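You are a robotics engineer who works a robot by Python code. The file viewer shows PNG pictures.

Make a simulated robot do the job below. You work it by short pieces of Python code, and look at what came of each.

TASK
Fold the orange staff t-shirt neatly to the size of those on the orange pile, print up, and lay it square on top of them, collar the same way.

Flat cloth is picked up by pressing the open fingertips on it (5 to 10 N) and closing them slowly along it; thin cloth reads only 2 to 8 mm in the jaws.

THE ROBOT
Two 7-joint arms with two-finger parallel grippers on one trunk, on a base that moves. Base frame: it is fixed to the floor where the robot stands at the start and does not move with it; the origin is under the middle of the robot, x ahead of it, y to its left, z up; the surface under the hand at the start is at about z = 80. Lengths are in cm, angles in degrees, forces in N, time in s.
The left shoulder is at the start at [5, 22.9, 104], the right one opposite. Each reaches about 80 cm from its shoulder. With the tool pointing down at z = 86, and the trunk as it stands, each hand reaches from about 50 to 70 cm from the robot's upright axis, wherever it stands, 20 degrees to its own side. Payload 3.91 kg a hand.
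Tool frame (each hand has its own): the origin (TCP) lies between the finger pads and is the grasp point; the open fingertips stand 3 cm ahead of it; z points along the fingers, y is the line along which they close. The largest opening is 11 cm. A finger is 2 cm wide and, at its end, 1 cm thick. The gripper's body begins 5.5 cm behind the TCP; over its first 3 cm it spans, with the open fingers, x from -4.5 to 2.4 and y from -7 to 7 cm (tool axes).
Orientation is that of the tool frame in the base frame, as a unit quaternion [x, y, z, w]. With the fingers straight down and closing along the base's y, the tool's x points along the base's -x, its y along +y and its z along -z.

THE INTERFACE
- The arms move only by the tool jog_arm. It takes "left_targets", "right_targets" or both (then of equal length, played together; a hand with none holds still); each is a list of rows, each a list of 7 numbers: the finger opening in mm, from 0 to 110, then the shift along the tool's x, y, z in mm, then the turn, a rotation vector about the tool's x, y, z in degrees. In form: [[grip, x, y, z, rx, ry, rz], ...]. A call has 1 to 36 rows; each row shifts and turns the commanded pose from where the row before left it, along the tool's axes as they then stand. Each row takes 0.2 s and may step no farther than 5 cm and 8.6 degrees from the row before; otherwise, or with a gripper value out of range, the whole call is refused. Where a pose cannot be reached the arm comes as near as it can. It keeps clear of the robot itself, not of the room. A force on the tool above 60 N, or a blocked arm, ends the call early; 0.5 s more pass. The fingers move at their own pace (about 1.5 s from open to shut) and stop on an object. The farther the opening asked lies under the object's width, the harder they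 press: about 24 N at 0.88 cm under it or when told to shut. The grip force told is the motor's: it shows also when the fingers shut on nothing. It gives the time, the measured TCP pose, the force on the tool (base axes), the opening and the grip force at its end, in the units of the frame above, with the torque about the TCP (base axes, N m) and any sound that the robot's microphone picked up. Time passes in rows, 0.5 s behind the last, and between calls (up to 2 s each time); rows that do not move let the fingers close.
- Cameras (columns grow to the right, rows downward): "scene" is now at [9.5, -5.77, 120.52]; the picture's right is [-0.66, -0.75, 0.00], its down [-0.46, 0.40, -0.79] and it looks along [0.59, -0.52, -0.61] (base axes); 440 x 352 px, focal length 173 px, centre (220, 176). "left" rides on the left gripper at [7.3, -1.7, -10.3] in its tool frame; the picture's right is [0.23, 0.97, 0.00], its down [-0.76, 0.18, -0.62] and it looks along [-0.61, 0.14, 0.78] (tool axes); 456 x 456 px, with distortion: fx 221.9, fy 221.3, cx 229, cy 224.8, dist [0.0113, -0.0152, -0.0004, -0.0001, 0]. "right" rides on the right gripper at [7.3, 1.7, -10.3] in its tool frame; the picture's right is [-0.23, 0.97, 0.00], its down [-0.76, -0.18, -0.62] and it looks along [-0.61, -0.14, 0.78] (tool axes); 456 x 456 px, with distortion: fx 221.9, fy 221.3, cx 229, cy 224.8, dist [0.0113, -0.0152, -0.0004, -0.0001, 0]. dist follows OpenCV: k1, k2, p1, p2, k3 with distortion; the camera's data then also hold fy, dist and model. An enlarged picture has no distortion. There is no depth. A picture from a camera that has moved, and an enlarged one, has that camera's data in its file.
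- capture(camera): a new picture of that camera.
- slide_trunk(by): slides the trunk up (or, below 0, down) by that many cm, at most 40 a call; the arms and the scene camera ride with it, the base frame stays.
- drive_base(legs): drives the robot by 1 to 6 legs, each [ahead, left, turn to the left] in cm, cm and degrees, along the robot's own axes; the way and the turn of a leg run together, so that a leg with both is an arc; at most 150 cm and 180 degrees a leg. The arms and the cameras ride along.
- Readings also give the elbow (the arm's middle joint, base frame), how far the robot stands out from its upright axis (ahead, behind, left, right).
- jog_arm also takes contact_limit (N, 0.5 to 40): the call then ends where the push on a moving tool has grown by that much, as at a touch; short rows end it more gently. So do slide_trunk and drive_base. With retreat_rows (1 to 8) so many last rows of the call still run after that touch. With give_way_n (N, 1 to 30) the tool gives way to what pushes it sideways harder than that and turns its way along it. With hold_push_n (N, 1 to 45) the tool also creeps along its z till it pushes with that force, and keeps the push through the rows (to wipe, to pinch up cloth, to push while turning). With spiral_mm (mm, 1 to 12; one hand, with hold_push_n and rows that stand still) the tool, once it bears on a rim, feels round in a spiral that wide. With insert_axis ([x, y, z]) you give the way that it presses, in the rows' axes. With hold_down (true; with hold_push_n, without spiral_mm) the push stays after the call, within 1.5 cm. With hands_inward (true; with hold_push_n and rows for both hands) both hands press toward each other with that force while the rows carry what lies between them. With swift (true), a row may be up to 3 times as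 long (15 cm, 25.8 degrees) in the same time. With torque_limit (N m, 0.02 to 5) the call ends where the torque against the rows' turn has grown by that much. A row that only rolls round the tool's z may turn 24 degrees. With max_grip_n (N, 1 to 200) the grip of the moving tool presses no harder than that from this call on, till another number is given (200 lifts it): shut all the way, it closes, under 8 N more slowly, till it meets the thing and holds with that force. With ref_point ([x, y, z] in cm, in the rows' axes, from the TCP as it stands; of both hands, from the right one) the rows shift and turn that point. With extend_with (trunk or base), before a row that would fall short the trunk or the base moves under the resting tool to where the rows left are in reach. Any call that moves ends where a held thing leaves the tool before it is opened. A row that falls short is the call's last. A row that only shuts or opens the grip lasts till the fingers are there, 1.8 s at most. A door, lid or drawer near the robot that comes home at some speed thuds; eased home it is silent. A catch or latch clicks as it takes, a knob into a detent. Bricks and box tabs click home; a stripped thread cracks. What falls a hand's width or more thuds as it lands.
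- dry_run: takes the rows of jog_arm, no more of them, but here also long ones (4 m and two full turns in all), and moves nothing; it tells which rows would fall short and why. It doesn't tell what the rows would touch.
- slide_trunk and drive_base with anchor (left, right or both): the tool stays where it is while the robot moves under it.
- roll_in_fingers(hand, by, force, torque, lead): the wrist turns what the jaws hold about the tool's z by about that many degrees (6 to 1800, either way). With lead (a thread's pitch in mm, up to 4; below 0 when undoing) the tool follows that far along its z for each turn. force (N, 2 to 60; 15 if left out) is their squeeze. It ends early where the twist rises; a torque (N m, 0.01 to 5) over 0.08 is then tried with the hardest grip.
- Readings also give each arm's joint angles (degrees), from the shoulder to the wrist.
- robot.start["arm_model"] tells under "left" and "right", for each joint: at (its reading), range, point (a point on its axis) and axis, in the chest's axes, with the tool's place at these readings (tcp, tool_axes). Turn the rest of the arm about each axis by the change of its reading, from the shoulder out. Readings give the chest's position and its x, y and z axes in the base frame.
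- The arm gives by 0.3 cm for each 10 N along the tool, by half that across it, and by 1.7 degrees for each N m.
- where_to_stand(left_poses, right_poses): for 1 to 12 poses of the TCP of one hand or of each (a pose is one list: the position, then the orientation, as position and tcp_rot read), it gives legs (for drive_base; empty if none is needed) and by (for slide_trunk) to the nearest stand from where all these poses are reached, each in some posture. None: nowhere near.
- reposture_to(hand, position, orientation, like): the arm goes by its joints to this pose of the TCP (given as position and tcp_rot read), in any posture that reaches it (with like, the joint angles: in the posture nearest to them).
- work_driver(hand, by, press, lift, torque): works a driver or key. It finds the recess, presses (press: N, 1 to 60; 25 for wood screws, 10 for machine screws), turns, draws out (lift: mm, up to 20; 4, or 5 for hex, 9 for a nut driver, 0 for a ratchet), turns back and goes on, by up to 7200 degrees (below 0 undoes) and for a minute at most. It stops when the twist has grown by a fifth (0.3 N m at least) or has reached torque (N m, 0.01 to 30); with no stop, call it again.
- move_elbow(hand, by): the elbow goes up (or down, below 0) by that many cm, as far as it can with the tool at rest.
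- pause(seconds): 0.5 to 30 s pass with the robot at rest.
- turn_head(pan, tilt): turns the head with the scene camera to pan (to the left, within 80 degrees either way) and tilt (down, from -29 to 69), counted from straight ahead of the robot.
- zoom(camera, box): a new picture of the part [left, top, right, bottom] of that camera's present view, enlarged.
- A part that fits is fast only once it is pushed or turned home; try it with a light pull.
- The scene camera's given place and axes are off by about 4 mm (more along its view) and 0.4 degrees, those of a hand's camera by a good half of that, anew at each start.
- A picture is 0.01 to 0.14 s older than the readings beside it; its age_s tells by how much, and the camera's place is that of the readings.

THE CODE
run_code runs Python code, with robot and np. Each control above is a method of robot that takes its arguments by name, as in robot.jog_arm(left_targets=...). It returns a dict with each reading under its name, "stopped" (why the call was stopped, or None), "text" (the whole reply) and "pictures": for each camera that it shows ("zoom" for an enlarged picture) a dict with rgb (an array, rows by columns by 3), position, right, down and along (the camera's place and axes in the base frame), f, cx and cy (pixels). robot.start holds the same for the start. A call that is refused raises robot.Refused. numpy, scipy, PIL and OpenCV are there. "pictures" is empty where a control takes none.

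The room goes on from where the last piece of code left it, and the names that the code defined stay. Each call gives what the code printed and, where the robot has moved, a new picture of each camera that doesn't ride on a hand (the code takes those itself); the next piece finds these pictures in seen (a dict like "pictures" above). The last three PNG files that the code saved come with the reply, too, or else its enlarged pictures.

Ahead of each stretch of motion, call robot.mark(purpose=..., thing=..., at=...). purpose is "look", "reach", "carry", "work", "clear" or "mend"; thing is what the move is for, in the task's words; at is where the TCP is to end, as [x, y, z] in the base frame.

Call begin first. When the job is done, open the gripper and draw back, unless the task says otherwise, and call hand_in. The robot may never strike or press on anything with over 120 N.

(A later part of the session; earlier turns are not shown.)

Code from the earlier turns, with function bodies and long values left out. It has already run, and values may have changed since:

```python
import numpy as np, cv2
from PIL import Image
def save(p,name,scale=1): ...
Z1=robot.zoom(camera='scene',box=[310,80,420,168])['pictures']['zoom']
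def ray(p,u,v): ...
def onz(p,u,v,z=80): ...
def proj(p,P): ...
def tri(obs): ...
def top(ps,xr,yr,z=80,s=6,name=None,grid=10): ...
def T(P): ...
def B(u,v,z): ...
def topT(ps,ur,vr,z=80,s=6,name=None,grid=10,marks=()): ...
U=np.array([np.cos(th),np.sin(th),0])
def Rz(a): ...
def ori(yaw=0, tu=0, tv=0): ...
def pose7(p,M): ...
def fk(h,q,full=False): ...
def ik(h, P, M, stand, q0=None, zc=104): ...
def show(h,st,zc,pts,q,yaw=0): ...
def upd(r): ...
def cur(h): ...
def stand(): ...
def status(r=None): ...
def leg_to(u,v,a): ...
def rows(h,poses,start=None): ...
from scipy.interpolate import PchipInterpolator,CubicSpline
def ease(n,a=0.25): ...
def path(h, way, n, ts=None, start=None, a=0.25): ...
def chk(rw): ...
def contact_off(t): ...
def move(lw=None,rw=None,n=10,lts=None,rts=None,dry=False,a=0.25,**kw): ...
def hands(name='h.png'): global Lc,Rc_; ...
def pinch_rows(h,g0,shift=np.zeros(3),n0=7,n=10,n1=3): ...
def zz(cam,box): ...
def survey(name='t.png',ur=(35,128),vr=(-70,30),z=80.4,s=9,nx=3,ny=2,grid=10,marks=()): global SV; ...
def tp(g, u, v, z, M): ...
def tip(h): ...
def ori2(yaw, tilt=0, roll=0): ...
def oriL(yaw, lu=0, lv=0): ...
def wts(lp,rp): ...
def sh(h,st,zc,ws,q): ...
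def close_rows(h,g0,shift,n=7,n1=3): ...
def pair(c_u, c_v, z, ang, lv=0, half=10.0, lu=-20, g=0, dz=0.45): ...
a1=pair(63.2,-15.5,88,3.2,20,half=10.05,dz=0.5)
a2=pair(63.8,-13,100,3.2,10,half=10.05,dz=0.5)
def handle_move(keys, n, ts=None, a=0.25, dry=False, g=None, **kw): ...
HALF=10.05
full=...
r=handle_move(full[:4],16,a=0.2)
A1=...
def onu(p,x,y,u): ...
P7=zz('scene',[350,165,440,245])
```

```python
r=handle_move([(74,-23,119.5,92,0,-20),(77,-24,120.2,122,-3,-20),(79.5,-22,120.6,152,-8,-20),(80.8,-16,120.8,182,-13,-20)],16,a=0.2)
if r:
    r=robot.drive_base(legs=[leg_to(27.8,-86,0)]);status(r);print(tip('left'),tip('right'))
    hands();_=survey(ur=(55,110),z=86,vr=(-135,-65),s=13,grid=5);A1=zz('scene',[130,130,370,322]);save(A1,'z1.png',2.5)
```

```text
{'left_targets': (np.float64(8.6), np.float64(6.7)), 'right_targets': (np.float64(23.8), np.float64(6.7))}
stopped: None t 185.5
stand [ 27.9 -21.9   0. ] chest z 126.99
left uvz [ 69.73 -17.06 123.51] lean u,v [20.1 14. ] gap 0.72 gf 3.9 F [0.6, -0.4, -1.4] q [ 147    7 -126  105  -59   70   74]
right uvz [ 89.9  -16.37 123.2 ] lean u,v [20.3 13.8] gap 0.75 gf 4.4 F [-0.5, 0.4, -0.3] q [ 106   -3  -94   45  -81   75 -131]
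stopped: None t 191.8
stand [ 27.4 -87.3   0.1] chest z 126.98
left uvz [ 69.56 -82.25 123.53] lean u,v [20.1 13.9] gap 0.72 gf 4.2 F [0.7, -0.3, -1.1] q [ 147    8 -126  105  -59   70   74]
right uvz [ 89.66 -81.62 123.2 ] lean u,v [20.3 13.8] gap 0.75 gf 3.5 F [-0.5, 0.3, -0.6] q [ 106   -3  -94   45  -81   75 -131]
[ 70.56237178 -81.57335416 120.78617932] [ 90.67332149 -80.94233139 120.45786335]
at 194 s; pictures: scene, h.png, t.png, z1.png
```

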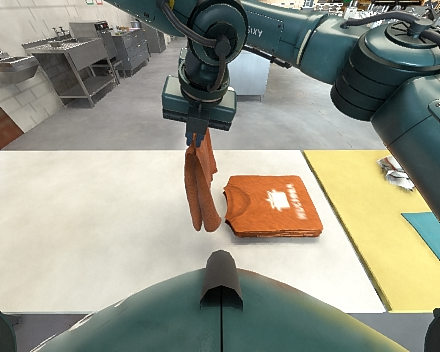

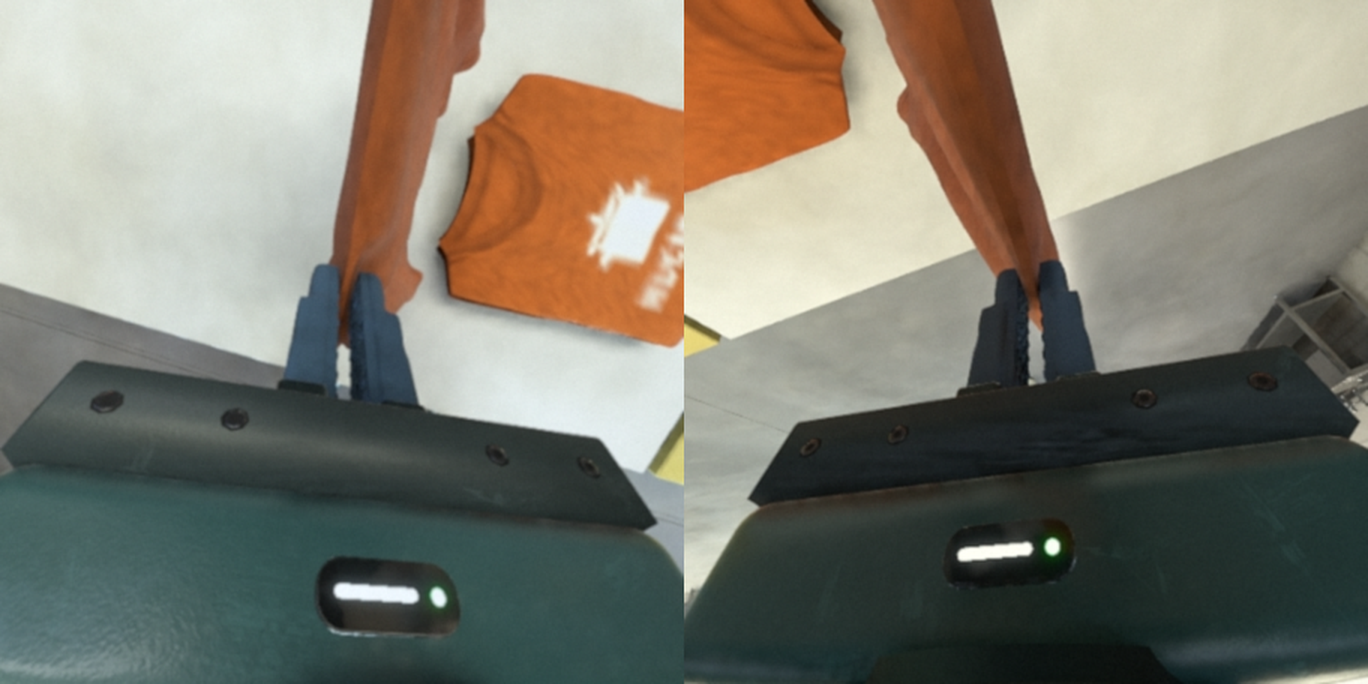

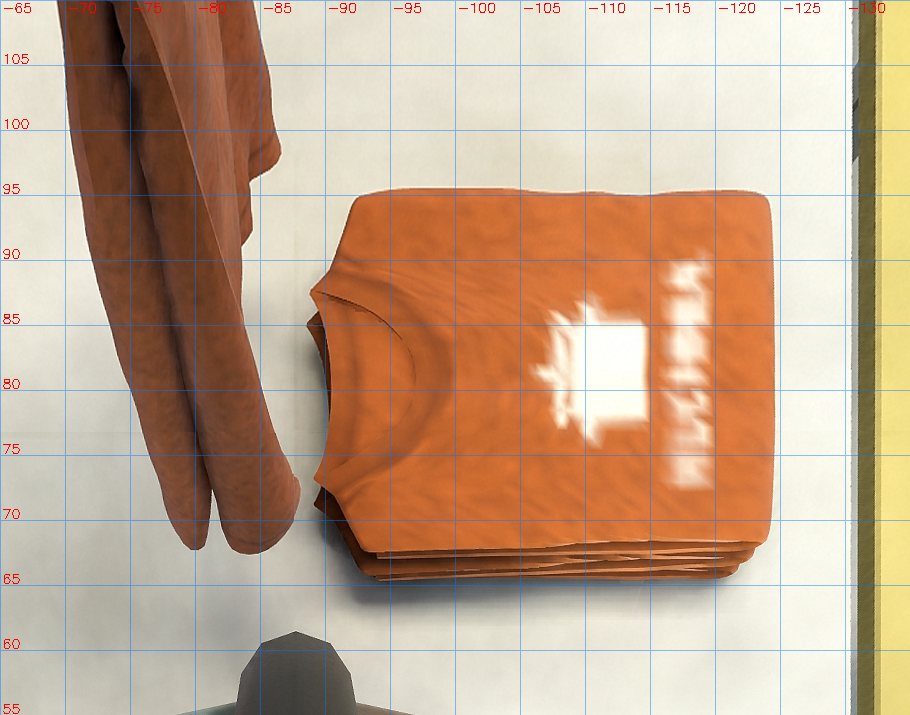

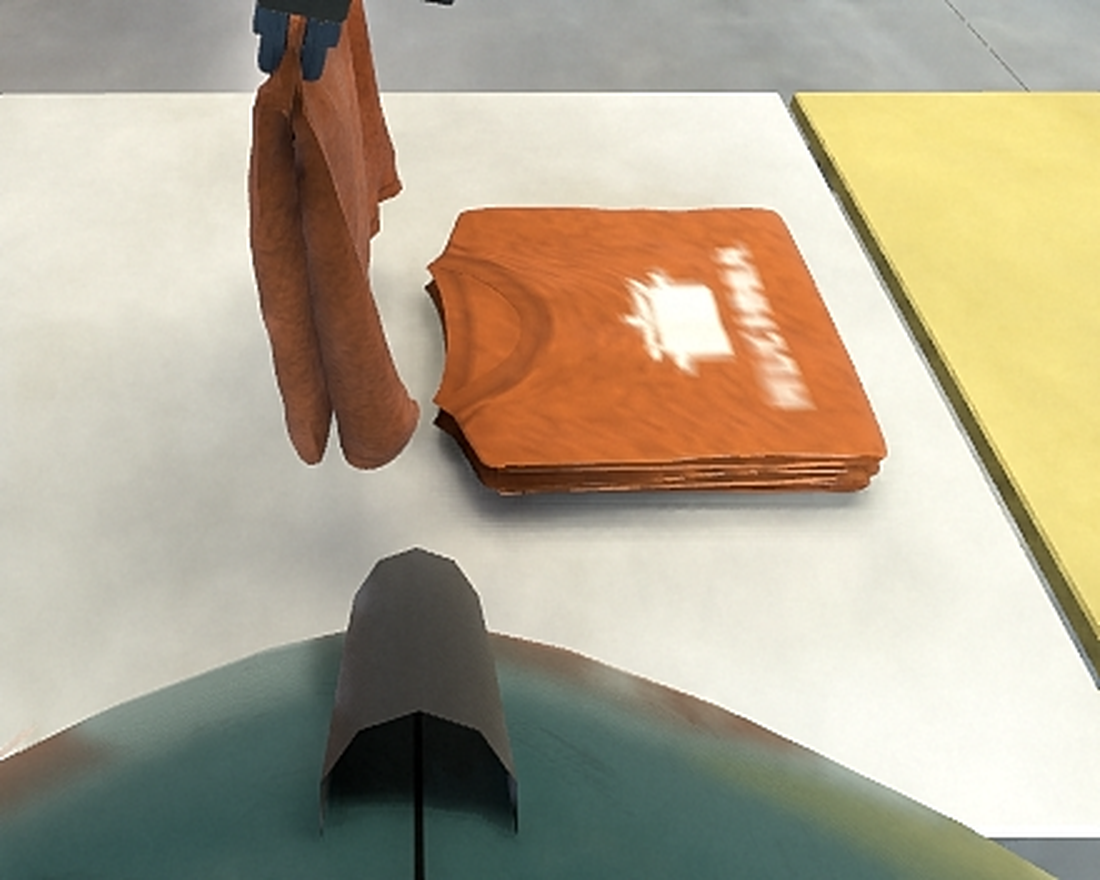

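```python
for n,(p,x,y) in dict(L_far=(Lc,527,75),L_near=(Lc,451,296),L_nearR=(Lc,676,345),R_far=(Rc_,849-684,127),R_far2=(Rc_,0,190)).items():
    print(n,np.round(T(onz(p,x/1.5,y/1.5,86.2)),1))
for n,(a,b) in dict(NL=((497,469),(451,296)),NR=((887,456),(681,343)),nkN=((434,401),(441,245)),FL=((461,212),(527,75))).items():
    P,e=tri([(A1,a[0]/2.5,a[1]/2.5),(Lc,b[0]/1.5,b[1]/1.5)]);print(n,np.round(T(P),1),e)
for n,(a,b) in dict(NR=((887,456),(944,427)),FR=((778,212),(503,280)),NL=((497,469),(527,518))).items():
    P,e=tri([(A1,a[0]/2.5,a[1]/2.5),(Z1,b[0]/2.5,b[1]/2.5)]);print(n,np.round(T(P),1),e)
k1=[(80.6,-81.3,120.8,182,-13,-20),(81.2,-82.5,115.5,181,-13,-20),(81.5,-89,112.8,180.4,-11,-20),(81.5,-96,110.3,180.4,-8,-20),(81.5,-102,105.3,180.4,-4,-20)]
handle_move(k1,20,ts=[.2,.47,.74,1],dry=True)
```

```text
L_far [ 95.2 -92.9  86.2]
L_near [ 67.6 -93.2  86.2]
L_nearR [  69.3 -124.2   86.2]
R_far [ 94.8 -92.2  86.2]
R_far2 [  94.7 -112.    86.2]
NL [ 67.6 -93.6  85.5] [np.float64(0.26), np.float64(0.26)]
NR [  69.5 -125.5   84.4] [np.float64(0.53), np.float64(0.53)]
nkN [ 74.  -89.5  84.9] [np.float64(0.26), np.float64(0.26)]
FL [ 95.3 -92.7  85.6] [np.float64(0.33), np.float64(0.33)]
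NR [  68.4 -123.9   86. ] [np.float64(0.03), np.float64(0.03)]
FR [  94.7 -123.9   86.2] [np.float64(0.12), np.float64(0.12)]
NL [ 67.8 -94.   85. ] [np.float64(0.06), np.float64(0.06)]
{'left_targets': (np.float64(17.7), np.float64(0.9)), 'right_targets': (np.float64(18.0), np.float64(0.9))}
DRY: every row is in reach
at 194 s; pictures: scene
```

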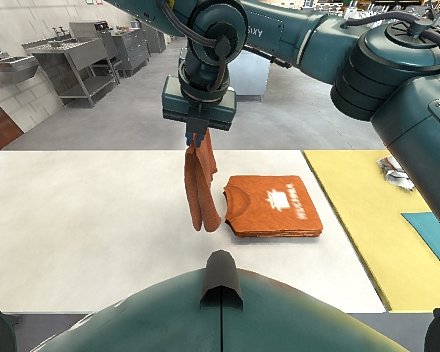

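```python
k1=[(80.6,-81.3,120.8,182,-13,-20),(81.2,-82.3,115.3,181,-13,-20),(81.4,-89,112.5,180.4,-11,-20),(81.4,-96,109.5,180.4,-8,-20),(81.4,-102,104.3,180.4,-4,-20)]
r=handle_move(k1,20,ts=[.2,.47,.74,1])
if r:
    hands();_=survey(ur=(55,110),z=87,vr=(-135,-65),s=13,grid=5);A1=zz('scene',[160,130,360,290]);save(A1,'z1.png',2.5)
```

```text
{'left_targets': (np.float64(18.5), np.float64(0.9)), 'right_targets': (np.float64(18.8), np.float64(0.9))}
stopped: None t 198.1
stand [ 27.4 -87.4   0.1] chest z 127.01
left uvz [  70.33 -102.35  107.12] lean u,v [20.   4.5] gap 0.72 gf 3.7 F [0.9, -0.5, -1.0] q [ 109  -18 -113   77  -85   72   93]
right uvz [  90.41 -102.27  106.66] lean u,v [19.9  4.3] gap 0.75 gf 4.1 F [-0.6, 0.5, -0.2] q [  95   26 -104   71  -93   63 -133]
at 198 s; pictures: scene, h.png, t.png, z1.png
```

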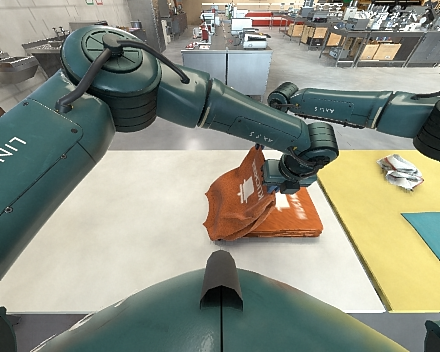

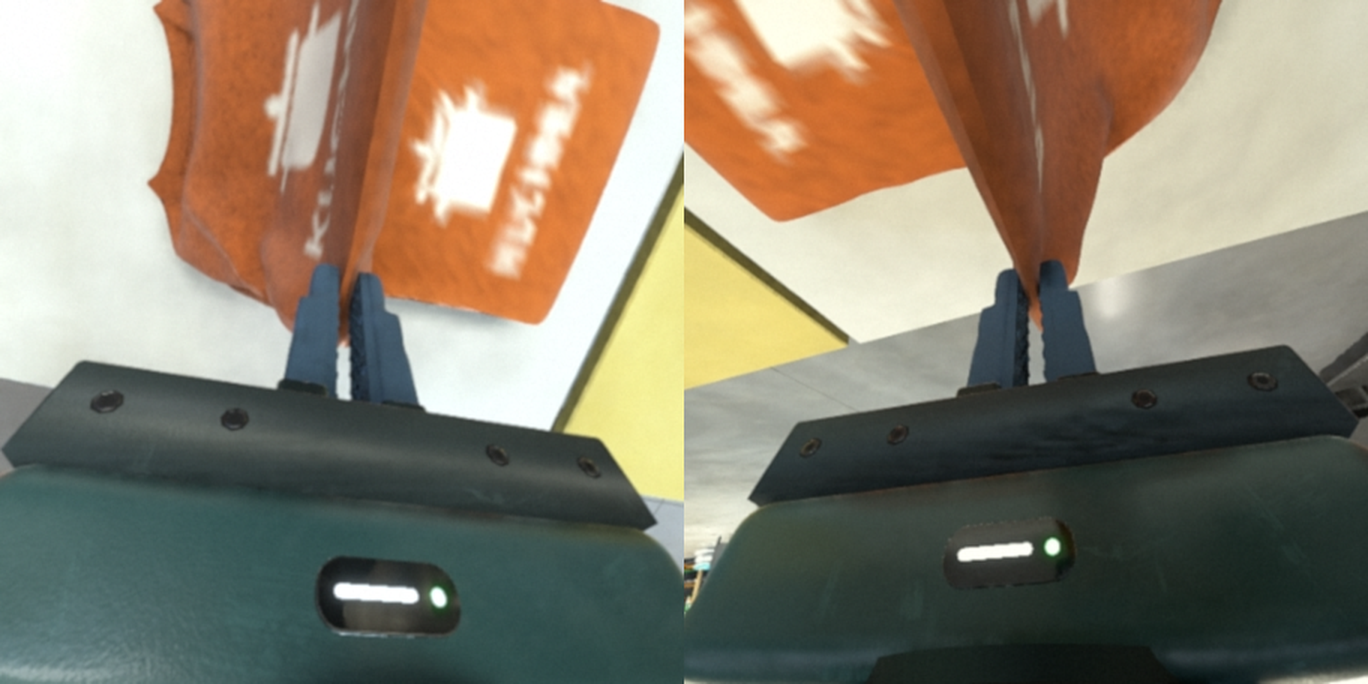

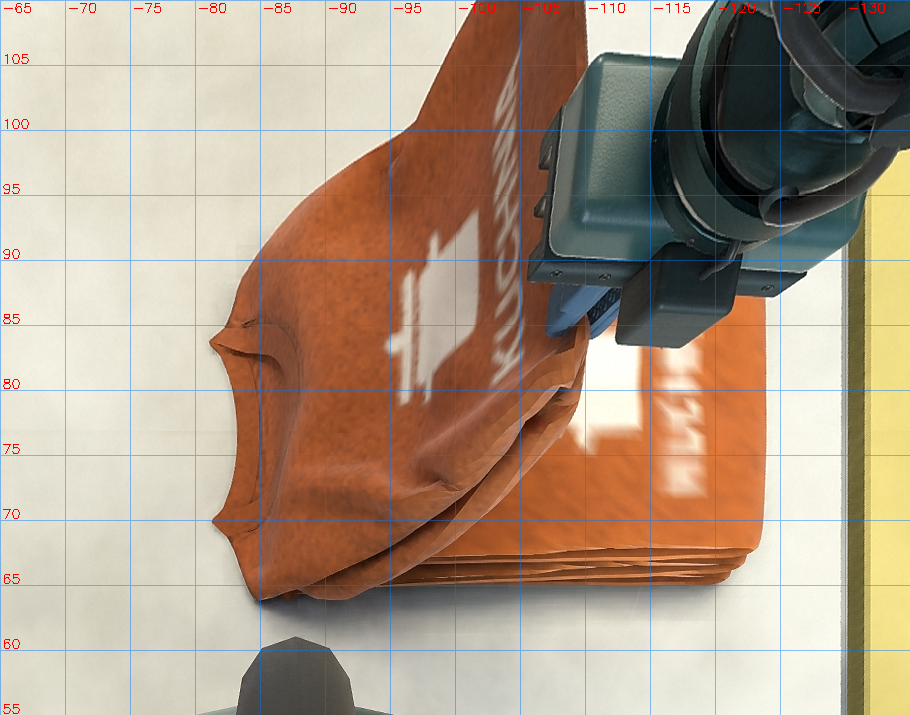

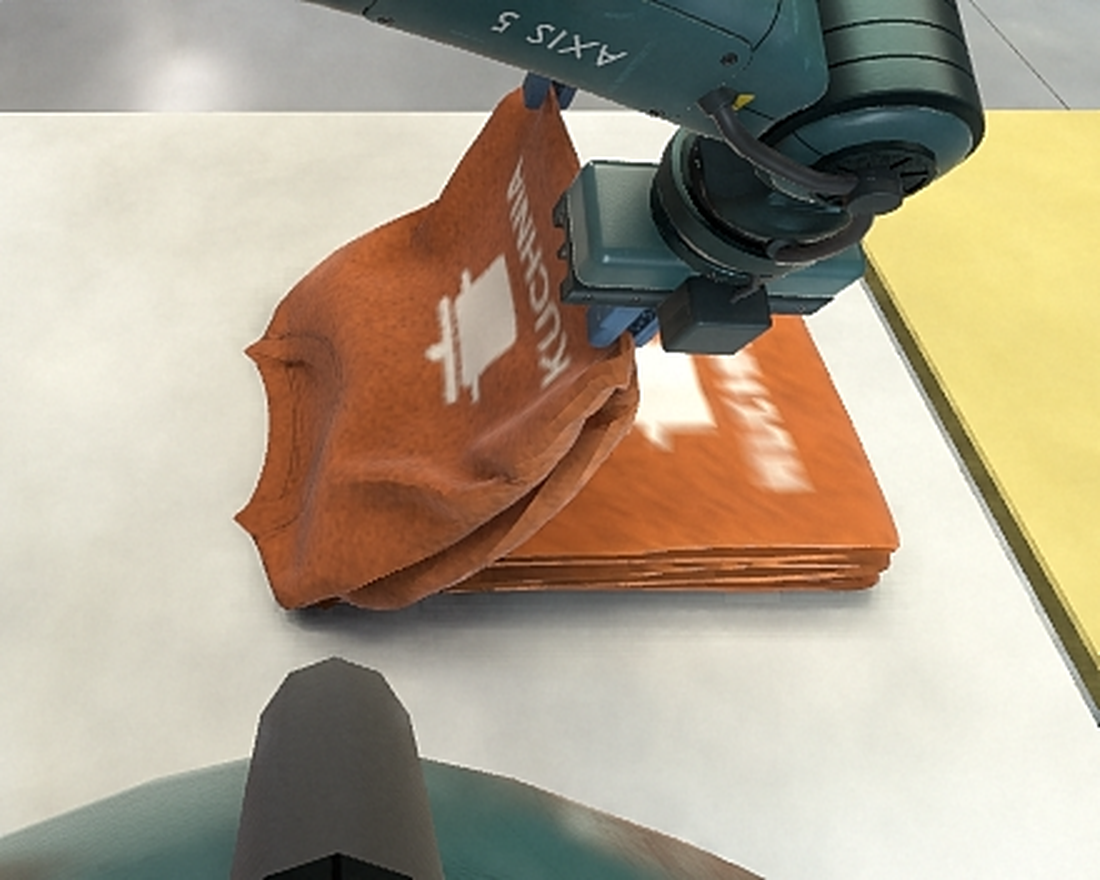

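```python
r=robot.drive_base(legs=[leg_to(27.3,-104.6,-4)],anchor='both');status(r);print(tip('left'),tip('right'))
c=(tip('left')+tip('right'))/2;d=tip('right')-tip('left');ang=180+np.degrees(np.arctan2(d[1],d[0]));print(c,ang,np.linalg.norm(d))
k2=[(c[0],c[1],c[2]+0.2,ang,-4,-20),(81.5,-109.5,98.8,180.4,-8,-20),(81.5,-116,93.3,180.4,-11,-20),(81.5,-120.8,90.0,180.4,-12,-20)]
handle_move(k2,18,dry=True)
hands();_=survey(ur=(55,110),z=87,vr=(-135,-65),s=13,grid=5)
```

```text
stopped: None t 202.4
stand [  26.8 -104.5   -4.1] chest z 126.99
left uvz [  70.4  -101.95  107.1 ] lean u,v [20.   4.3] gap 0.72 gf 4.1 F [0.8, -0.5, -1.0] q [ 117   15 -122  113  -95   65  100]
right uvz [  90.4  -101.88  106.7 ] lean u,v [20.2  3.9] gap 0.75 gf 4.4 F [-0.7, 0.2, -0.1] q [  92   -9 -101   41  -93   67 -131]
[  71.42138965 -101.73758487  104.28783819] [  91.43621829 -101.691448    103.89035819]
[  81.42880397 -101.71451643  104.08909819] 180.13207423131445 20.0188282516935
{'left_targets': (np.float64(19.6), np.float64(0.8)), 'right_targets': (np.float64(19.5), np.float64(0.8))}
DRY: every row is in reach
at 203 s; pictures: scene, h.png, t.png
```

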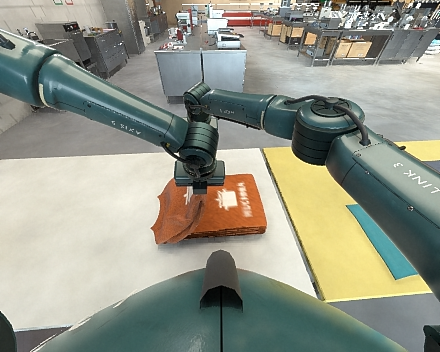

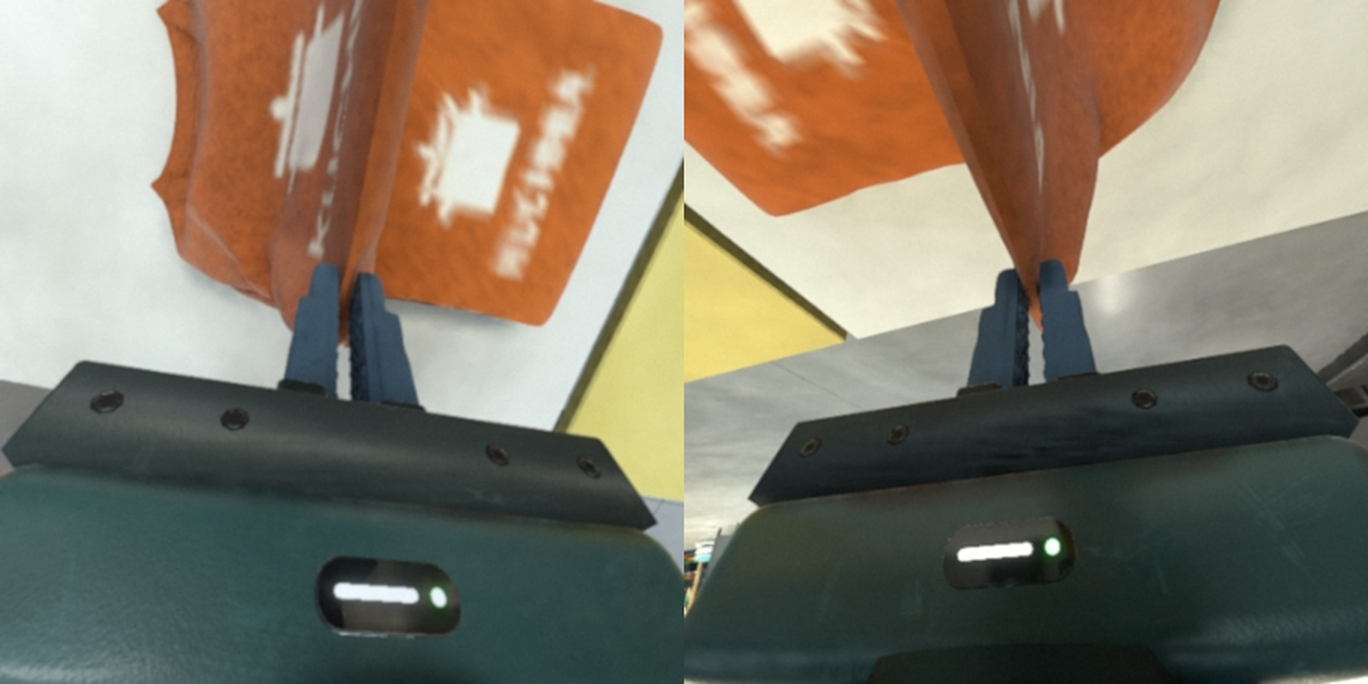

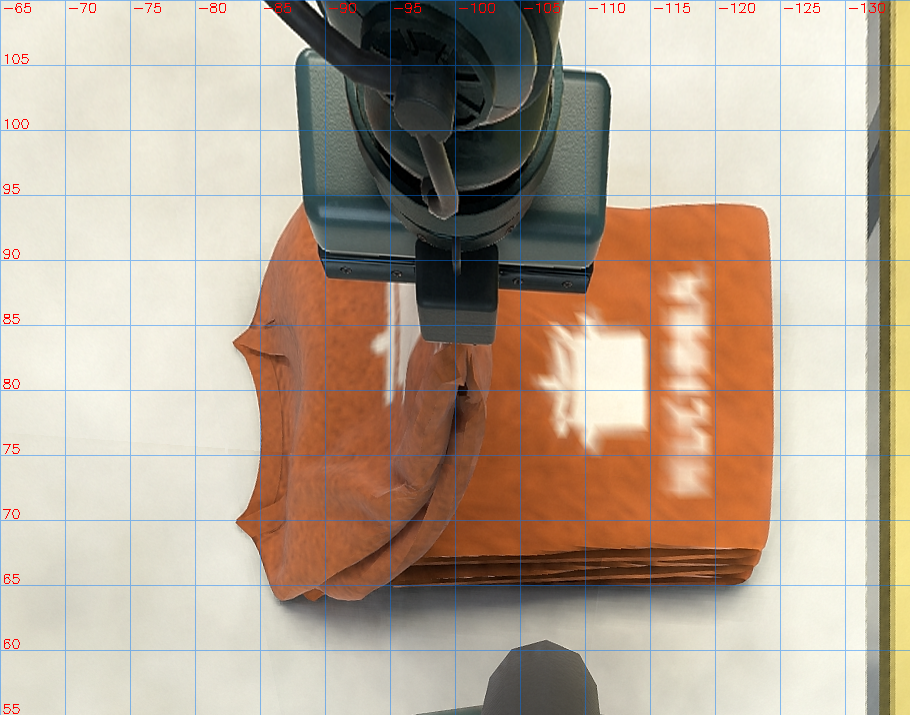

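```python
r=handle_move(k2,18)
if r:
    print(tip('left'),tip('right'))
    hands();_=survey(ur=(55,110),z=88,vr=(-135,-75),s=14,grid=5);A1=zz('scene',[140,140,300,268]);save(A1,'z1.png',2.5)
```

```text
{'left_targets': (np.float64(19.6), np.float64(0.8)), 'right_targets': (np.float64(19.5), np.float64(0.8))}
stopped: None t 206.7
stand [  26.8 -104.5   -4.1] chest z 127.09
left uvz [  70.38 -121.44   92.75] lean u,v [20.1 12. ] gap 0.75 gf 3.9 F [1.3, -0.2, -0.4] q [  79  -22 -113   58 -110   80   90]
right uvz [  90.49 -121.32   92.34] lean u,v [20.1 12.3] gap 0.78 gf 4.6 F [-0.7, 0.5, 0.1] q [  77   20 -101   54  -92   47 -146]
[  71.3949346  -120.85620673   89.98747812] [  91.50234247 -120.71533518   89.58002835]
at 207 s; pictures: scene, h.png, t.png, z1.png
```

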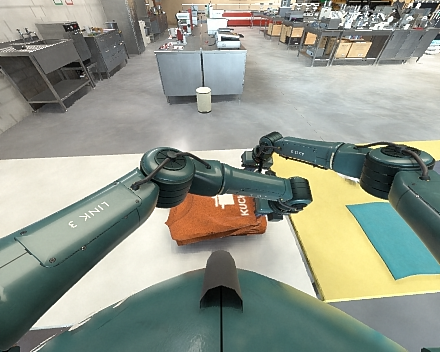

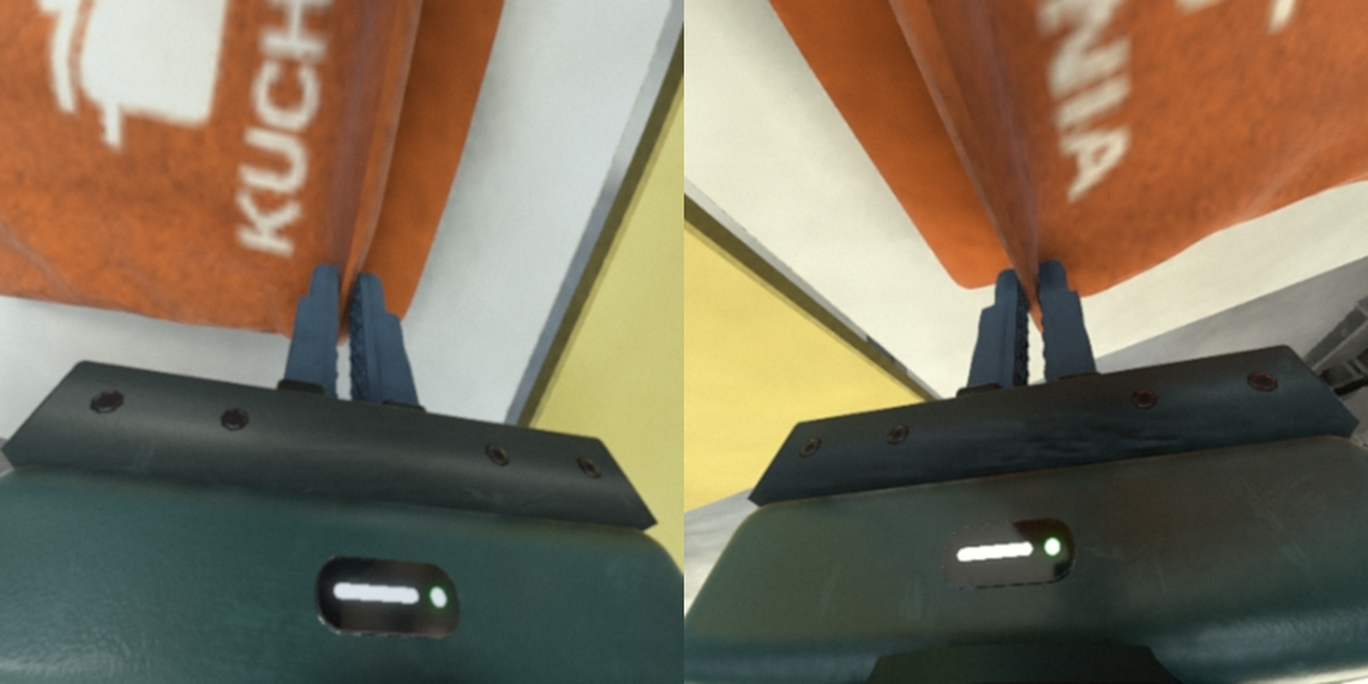

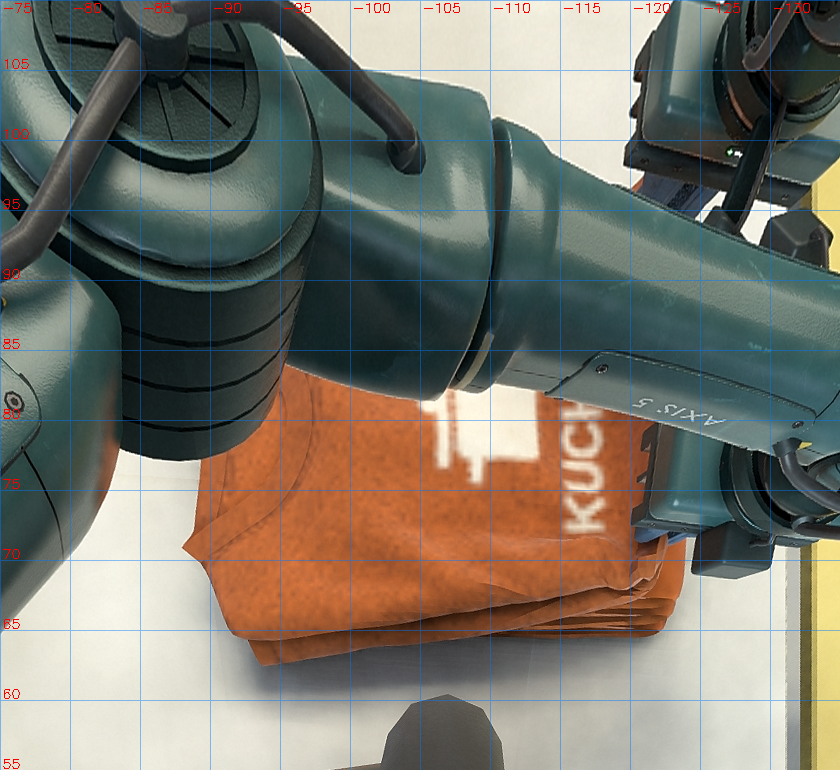

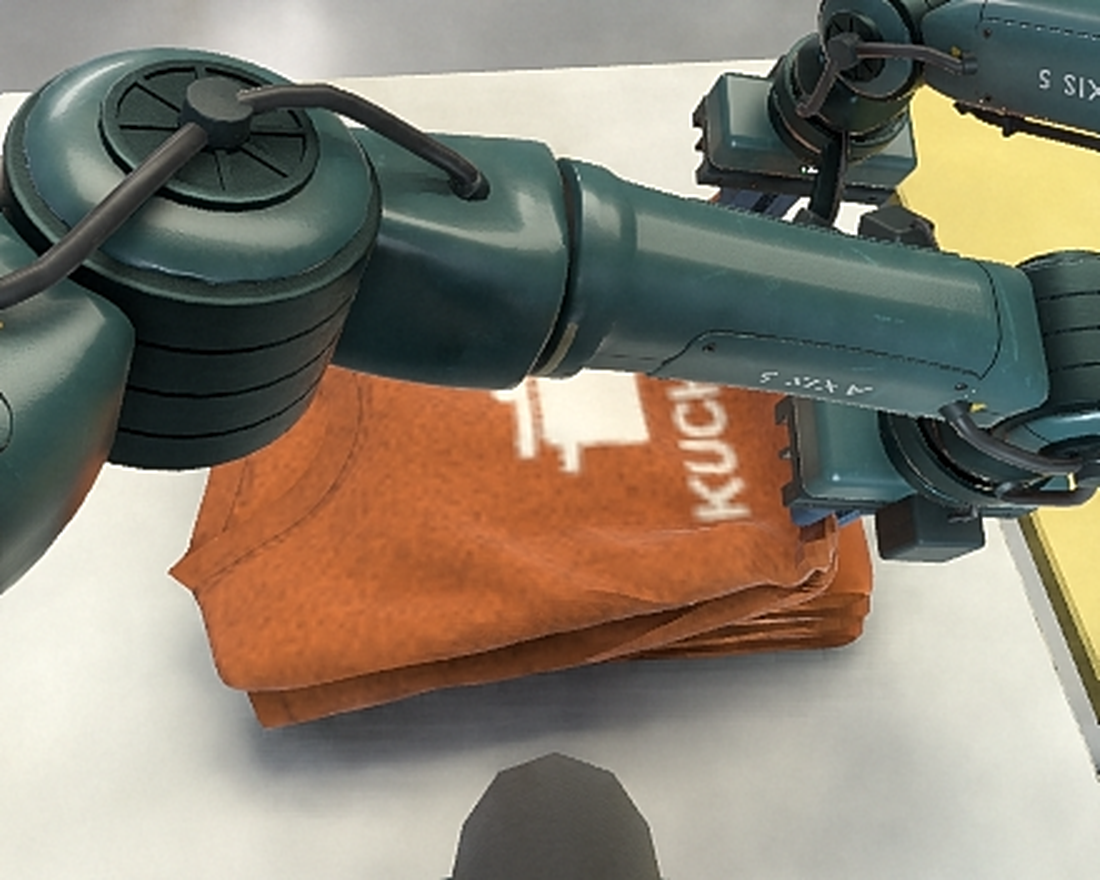

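```python
S=robot.capture(camera='scene')['pictures']['scene']
save(S,'s.png',2)
hands()
print(tip('left'),tip('right'))
```

```text
[  71.3949346  -120.85620673   89.98747812] [  91.50234247 -120.71533518   89.58002835]
at 207 s; pictures: s.png, h.png
```

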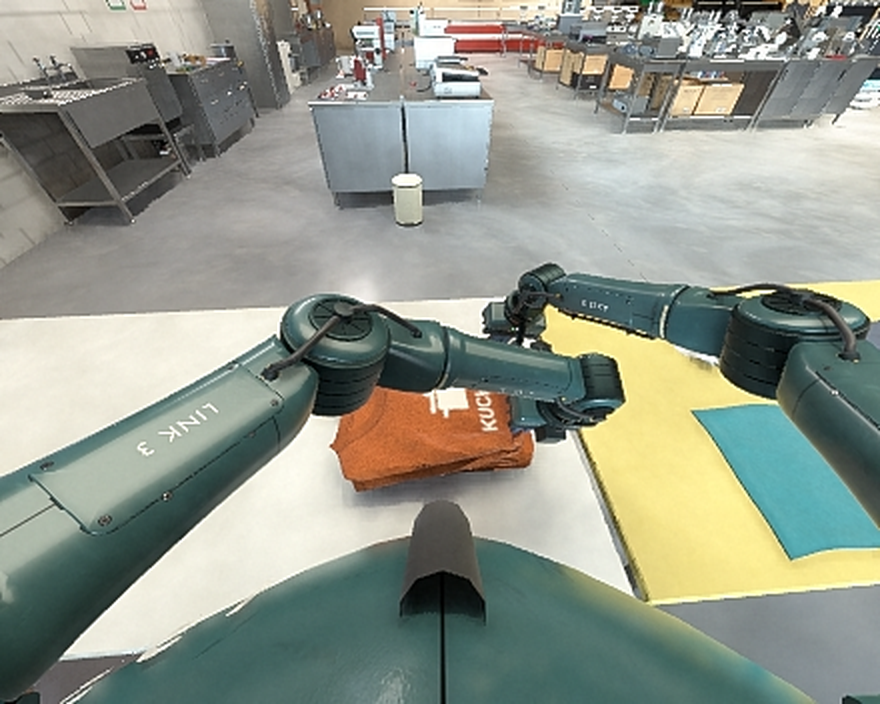

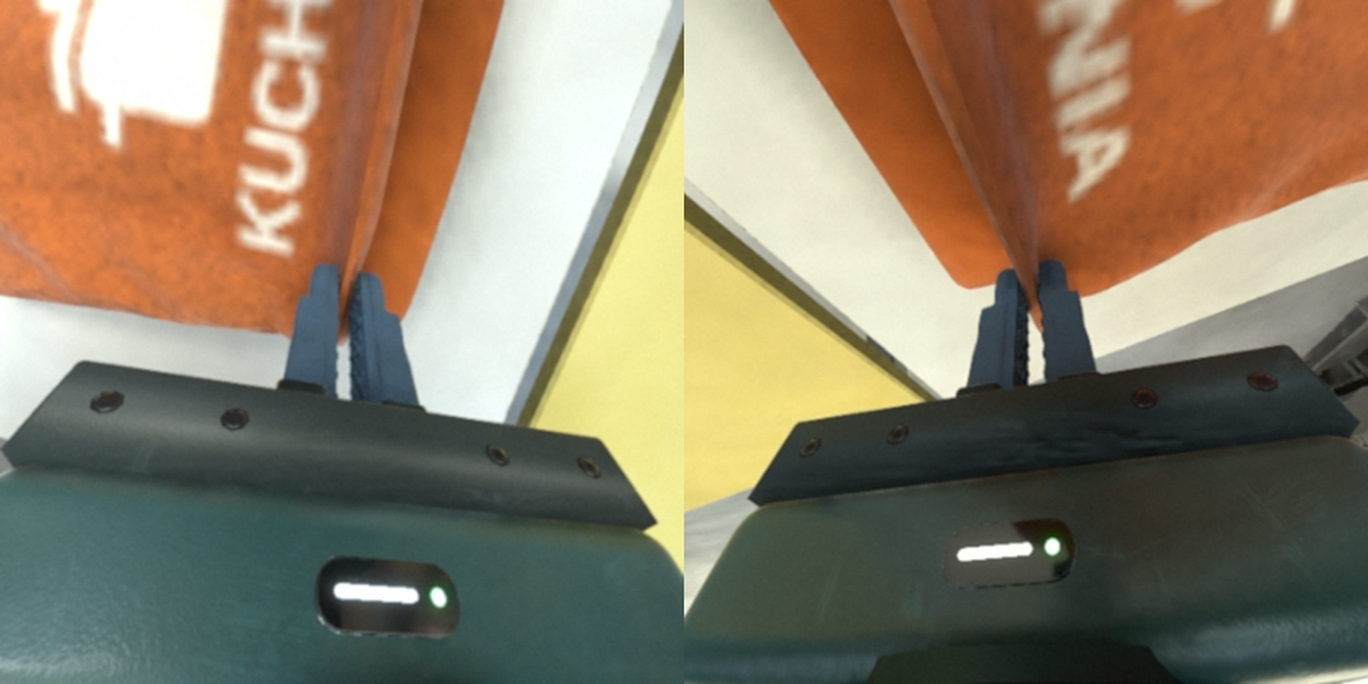

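```python
a=topT(Lc,(58,104),(-132,-84),z=88,s=12,grid=5)
b=topT(Rc_,(58,104),(-132,-84),z=88,s=12,grid=5)
Image.fromarray(np.hstack([a,b])).save('h2.png')
Z=zz('scene',[155,170,285,260]);save(Z,'z.png',2)
print(Z['rgb'].shape, T(np.array(Z['position'])))
print(T(np.array(Lc['position'])),T(np.array(Rc_['position'])))
```

```text
(352, 440, 3) [  38.51870555 -105.12589892  142.54      ]
[  73.79723668 -122.24524882  105.07      ] [  80.16408453 -121.31699861   99.88      ]
at 207 s; pictures: h2.png, z.png
```

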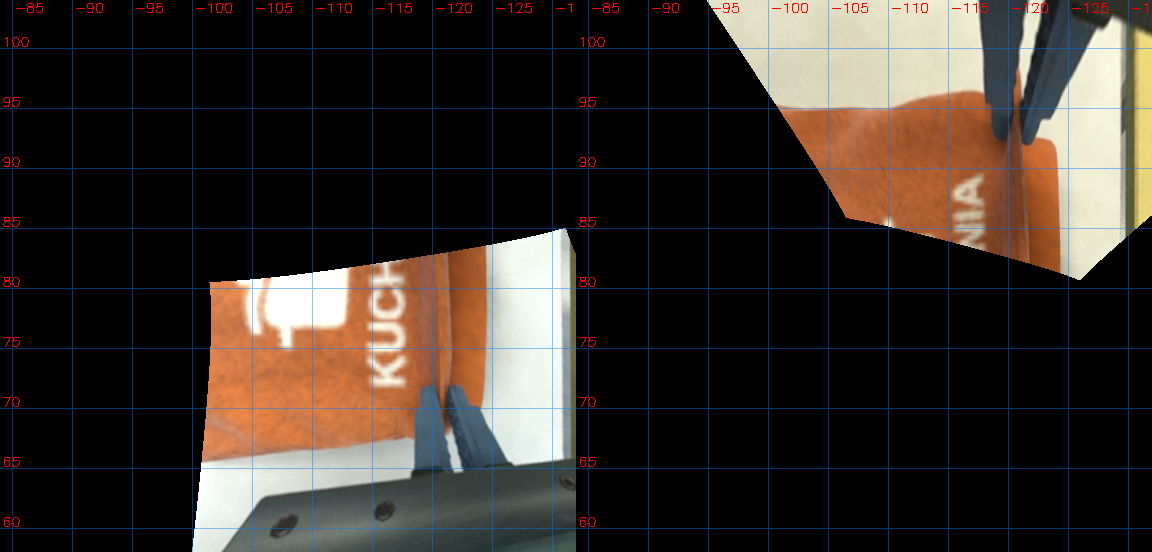

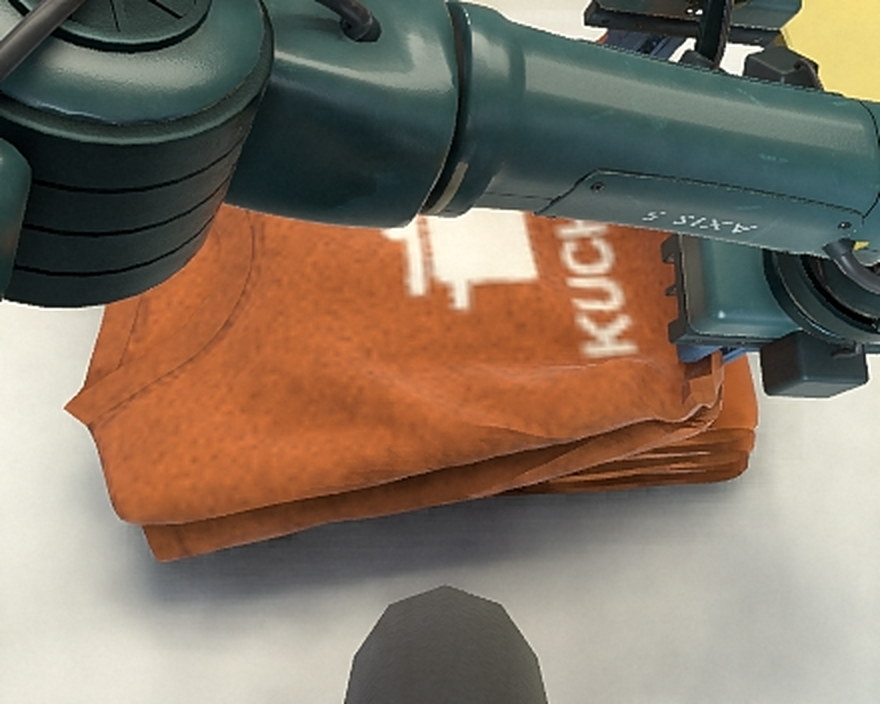

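```python
import linecache
import os,glob
print(handle_move.__code__.co_filename, hands.__code__.co_filename)
g=globals()
for k,v in list(g.items()):
    if isinstance(v,dict) and 'rgb' in v: print(k,v['rgb'].shape,np.round(T(np.array(v['position'])),1))
    elif isinstance(v,list) and v and isinstance(v[0],dict) and 'rgb' in v[0]: print(k,'list',len(v),np.round(T(np.array(v[0]['position'])),1))
    elif isinstance(v,list) and v and isinstance(v[0],tuple) and len(v[0])==6: print(k,v)
print(sorted(glob.glob('*.png'),key=os.path.getmtime)[-15:])
```

```text
code71 code15
S (352, 440, 3) [  38.5 -105.1  142.5]
p (456, 456, 3) [ 79.3 -82.1 130.7]
Z1 (352, 440, 3) [ 11.   -1.4 120.5]
Z2 (352, 440, 3) [ 11.   -1.4 120.5]
Z3 (352, 440, 3) [ 11.   -1.4 120.5]
S0 (352, 440, 3) [ 11.   -1.4 120.5]
L0 (456, 456, 3) [ 34.7   4.9 116. ]
R0 (456, 456, 3) [ 37.  -20.8 115. ]
Za (352, 440, 3) [ 11.   -1.4 120.5]
Zb (352, 440, 3) [ 11.   -1.4 120.5]
Zc (352, 440, 3) [ 11.   -1.4 120.5]
P2 (352, 440, 3) [ 11.3 -31.7 128.4]
S1 (352, 440, 3) [ 11.3 -31.7 128.4]
R1 (456, 456, 3) [ 45.1 -47.9  98.4]
P3 (352, 440, 3) [ 11.3 -31.7 128.5]
L1 (456, 456, 3) [34.9 -2.8 96. ]
Lc (456, 456, 3) [  73.8 -122.2  105.1]
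Rc_ (456, 456, 3) [  80.2 -121.3   99.9]
P4 (352, 440, 3) [ 13.  -25.9 127.6]
SV list 7 [  38.5 -105.1  142.5]
A1 (352, 440, 3) [  38.5 -105.1  142.5]
A2 (456, 456, 3) [ 50.9  -9.6 104.3]
A3 (352, 440, 3) [ 39.2 -45.  127.4]
P5 (352, 440, 3) [ 39.  -29.  127.5]
Lprev (456, 456, 3) [ 61.9 -15.2 101.1]
A2prev (456, 456, 3) [ 61.9 -15.2 101.1]
A4 (352, 440, 3) [ 39.2 -45.  127.6]
A5 (352, 440, 3) [ 39.2 -45.  127.5]
P6 (352, 440, 3) [ 39.2 -45.  127.4]
full [(63.8, -13, 114.7, 3.2, 10, -20), (65.5, -17, 117, 32, 5, -20), (70, -21, 118.5, 62, 0, -20), (74, -23, 119.5, 92, 0, -20), (77, -24, 120.5, 122, -3, -20), (79.5, -22, 121.3, 152, -8, -20), (80.8, -15, 121.8, 182, -15, -20)]
P7 (352, 440, 3) [ 38.9 -22.1 142.4]
k1 [(80.6, -81.3, 120.8, 182, -13, -20), (81.2, -82.3, 115.3, 181, -13, -20), (81.4, -89, 112.5, 180.4, -11, -20), (81.4, -96, 109.5, 180.4, -8, -20), (81.4, -102, 104.3, 180.4, -4, -20)]
k2 [(np.float64(81.42880397266514), np.float64(-101.71451643207487), np.float64(104.28909819032022), np.float64(180.13207423131445), -4, -20), (81.5, -109.5, 98.8, 180.4, -8, -20), (81.5, -116, 93.3, 180.4, -11, -20), (81.5, -120.8, 90.0, 180.4, -12, -20)]
Z (352, 440, 3) [  38.5 -105.1  142.5]
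['l.png', 'r.png', 'z3.png', 'z2.png', 't.png', 'z1.png', 's.png', 'h.png', 'h2.png', 'z.png']
at 207 s; pictures: none, as the robot has not moved
```

```python
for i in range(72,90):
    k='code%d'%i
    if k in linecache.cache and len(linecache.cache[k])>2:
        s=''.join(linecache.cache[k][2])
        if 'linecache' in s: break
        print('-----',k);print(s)
save(P7,'z1.png',2)
```

```text
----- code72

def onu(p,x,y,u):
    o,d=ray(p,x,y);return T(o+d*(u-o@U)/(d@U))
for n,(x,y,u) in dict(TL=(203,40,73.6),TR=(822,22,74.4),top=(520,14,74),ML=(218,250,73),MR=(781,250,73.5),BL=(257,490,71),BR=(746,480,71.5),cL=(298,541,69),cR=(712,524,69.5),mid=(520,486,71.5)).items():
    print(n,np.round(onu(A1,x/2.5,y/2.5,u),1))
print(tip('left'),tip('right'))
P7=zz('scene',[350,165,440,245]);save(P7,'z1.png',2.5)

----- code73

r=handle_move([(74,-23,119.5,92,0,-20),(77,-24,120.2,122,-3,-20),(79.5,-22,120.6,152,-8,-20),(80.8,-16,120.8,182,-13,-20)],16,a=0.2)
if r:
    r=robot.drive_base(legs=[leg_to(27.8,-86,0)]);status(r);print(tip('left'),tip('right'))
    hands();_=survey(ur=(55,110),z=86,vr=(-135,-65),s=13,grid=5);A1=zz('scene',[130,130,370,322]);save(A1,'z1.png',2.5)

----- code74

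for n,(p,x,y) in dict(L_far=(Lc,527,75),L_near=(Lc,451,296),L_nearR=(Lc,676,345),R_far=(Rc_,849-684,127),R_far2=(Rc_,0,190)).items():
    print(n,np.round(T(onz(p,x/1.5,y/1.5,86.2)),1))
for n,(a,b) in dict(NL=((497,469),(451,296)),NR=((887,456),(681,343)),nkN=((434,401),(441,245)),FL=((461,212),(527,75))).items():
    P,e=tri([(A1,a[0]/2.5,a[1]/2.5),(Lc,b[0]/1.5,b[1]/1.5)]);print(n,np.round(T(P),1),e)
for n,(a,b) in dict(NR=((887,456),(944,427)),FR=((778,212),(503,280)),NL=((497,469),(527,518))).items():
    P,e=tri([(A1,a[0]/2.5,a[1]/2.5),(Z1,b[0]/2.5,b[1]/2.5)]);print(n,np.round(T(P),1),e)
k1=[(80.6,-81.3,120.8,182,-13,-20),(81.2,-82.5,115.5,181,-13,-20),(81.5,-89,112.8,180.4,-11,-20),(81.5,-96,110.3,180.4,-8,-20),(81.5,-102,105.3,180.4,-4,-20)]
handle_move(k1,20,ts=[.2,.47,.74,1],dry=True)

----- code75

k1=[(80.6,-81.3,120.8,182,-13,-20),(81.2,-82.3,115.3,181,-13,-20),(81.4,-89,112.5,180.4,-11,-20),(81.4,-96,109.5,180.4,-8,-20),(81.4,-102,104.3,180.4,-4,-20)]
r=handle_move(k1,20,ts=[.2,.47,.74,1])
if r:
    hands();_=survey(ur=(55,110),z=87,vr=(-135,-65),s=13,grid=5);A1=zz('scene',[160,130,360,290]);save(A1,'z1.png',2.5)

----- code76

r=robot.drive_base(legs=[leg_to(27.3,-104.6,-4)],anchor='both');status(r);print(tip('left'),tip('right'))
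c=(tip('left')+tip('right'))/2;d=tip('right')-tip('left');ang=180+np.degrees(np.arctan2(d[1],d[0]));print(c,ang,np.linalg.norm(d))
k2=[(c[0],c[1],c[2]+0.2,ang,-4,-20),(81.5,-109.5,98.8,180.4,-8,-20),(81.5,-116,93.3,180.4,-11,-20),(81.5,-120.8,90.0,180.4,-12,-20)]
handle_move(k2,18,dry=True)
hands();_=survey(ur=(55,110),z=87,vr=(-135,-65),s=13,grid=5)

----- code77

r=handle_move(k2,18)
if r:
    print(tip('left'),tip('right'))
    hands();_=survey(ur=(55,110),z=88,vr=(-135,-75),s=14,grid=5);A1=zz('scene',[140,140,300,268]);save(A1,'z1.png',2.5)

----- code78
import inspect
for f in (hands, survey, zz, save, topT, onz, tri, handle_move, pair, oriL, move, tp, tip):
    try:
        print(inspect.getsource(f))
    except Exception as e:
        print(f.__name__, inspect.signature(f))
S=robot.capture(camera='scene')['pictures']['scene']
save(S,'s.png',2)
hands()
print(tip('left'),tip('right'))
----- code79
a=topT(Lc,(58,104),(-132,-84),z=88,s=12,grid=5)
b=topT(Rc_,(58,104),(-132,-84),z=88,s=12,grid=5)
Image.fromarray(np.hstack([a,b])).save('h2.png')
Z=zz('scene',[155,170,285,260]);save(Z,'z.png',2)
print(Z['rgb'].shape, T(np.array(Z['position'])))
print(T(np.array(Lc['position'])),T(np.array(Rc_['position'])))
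at 207 s; pictures: z1.png
```

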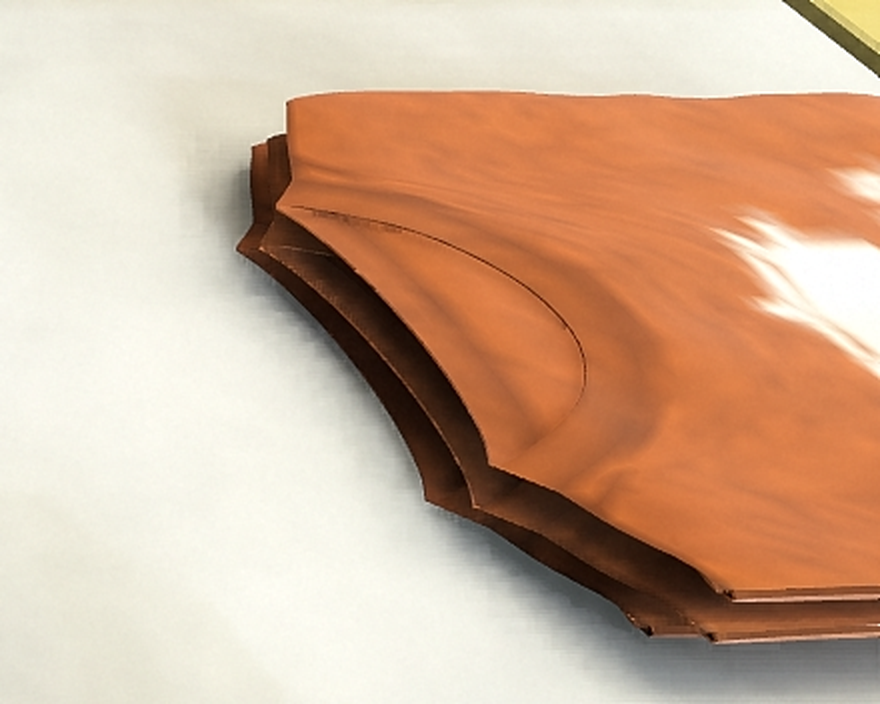

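```python
ims=[]
for z in (86,87.5,89):
    a=topT(Lc,(58,84),(-128,-84),z=z,s=14,grid=2)
    b=topT(Z,(58,84),(-128,-84),z=z,s=14,grid=2)
    ims.append(np.hstack([a,b]))
Image.fromarray(np.vstack(ims)).save('h2.png')
Z2=zz('scene',[160,205,225,257]);save(Z2,'z.png',2)
Z3=zz('scene',[210,205,275,257]);save(Z3,'z1.png',2)
```

```text
at 207 s; pictures: h2.png, z.png, z1.png
```

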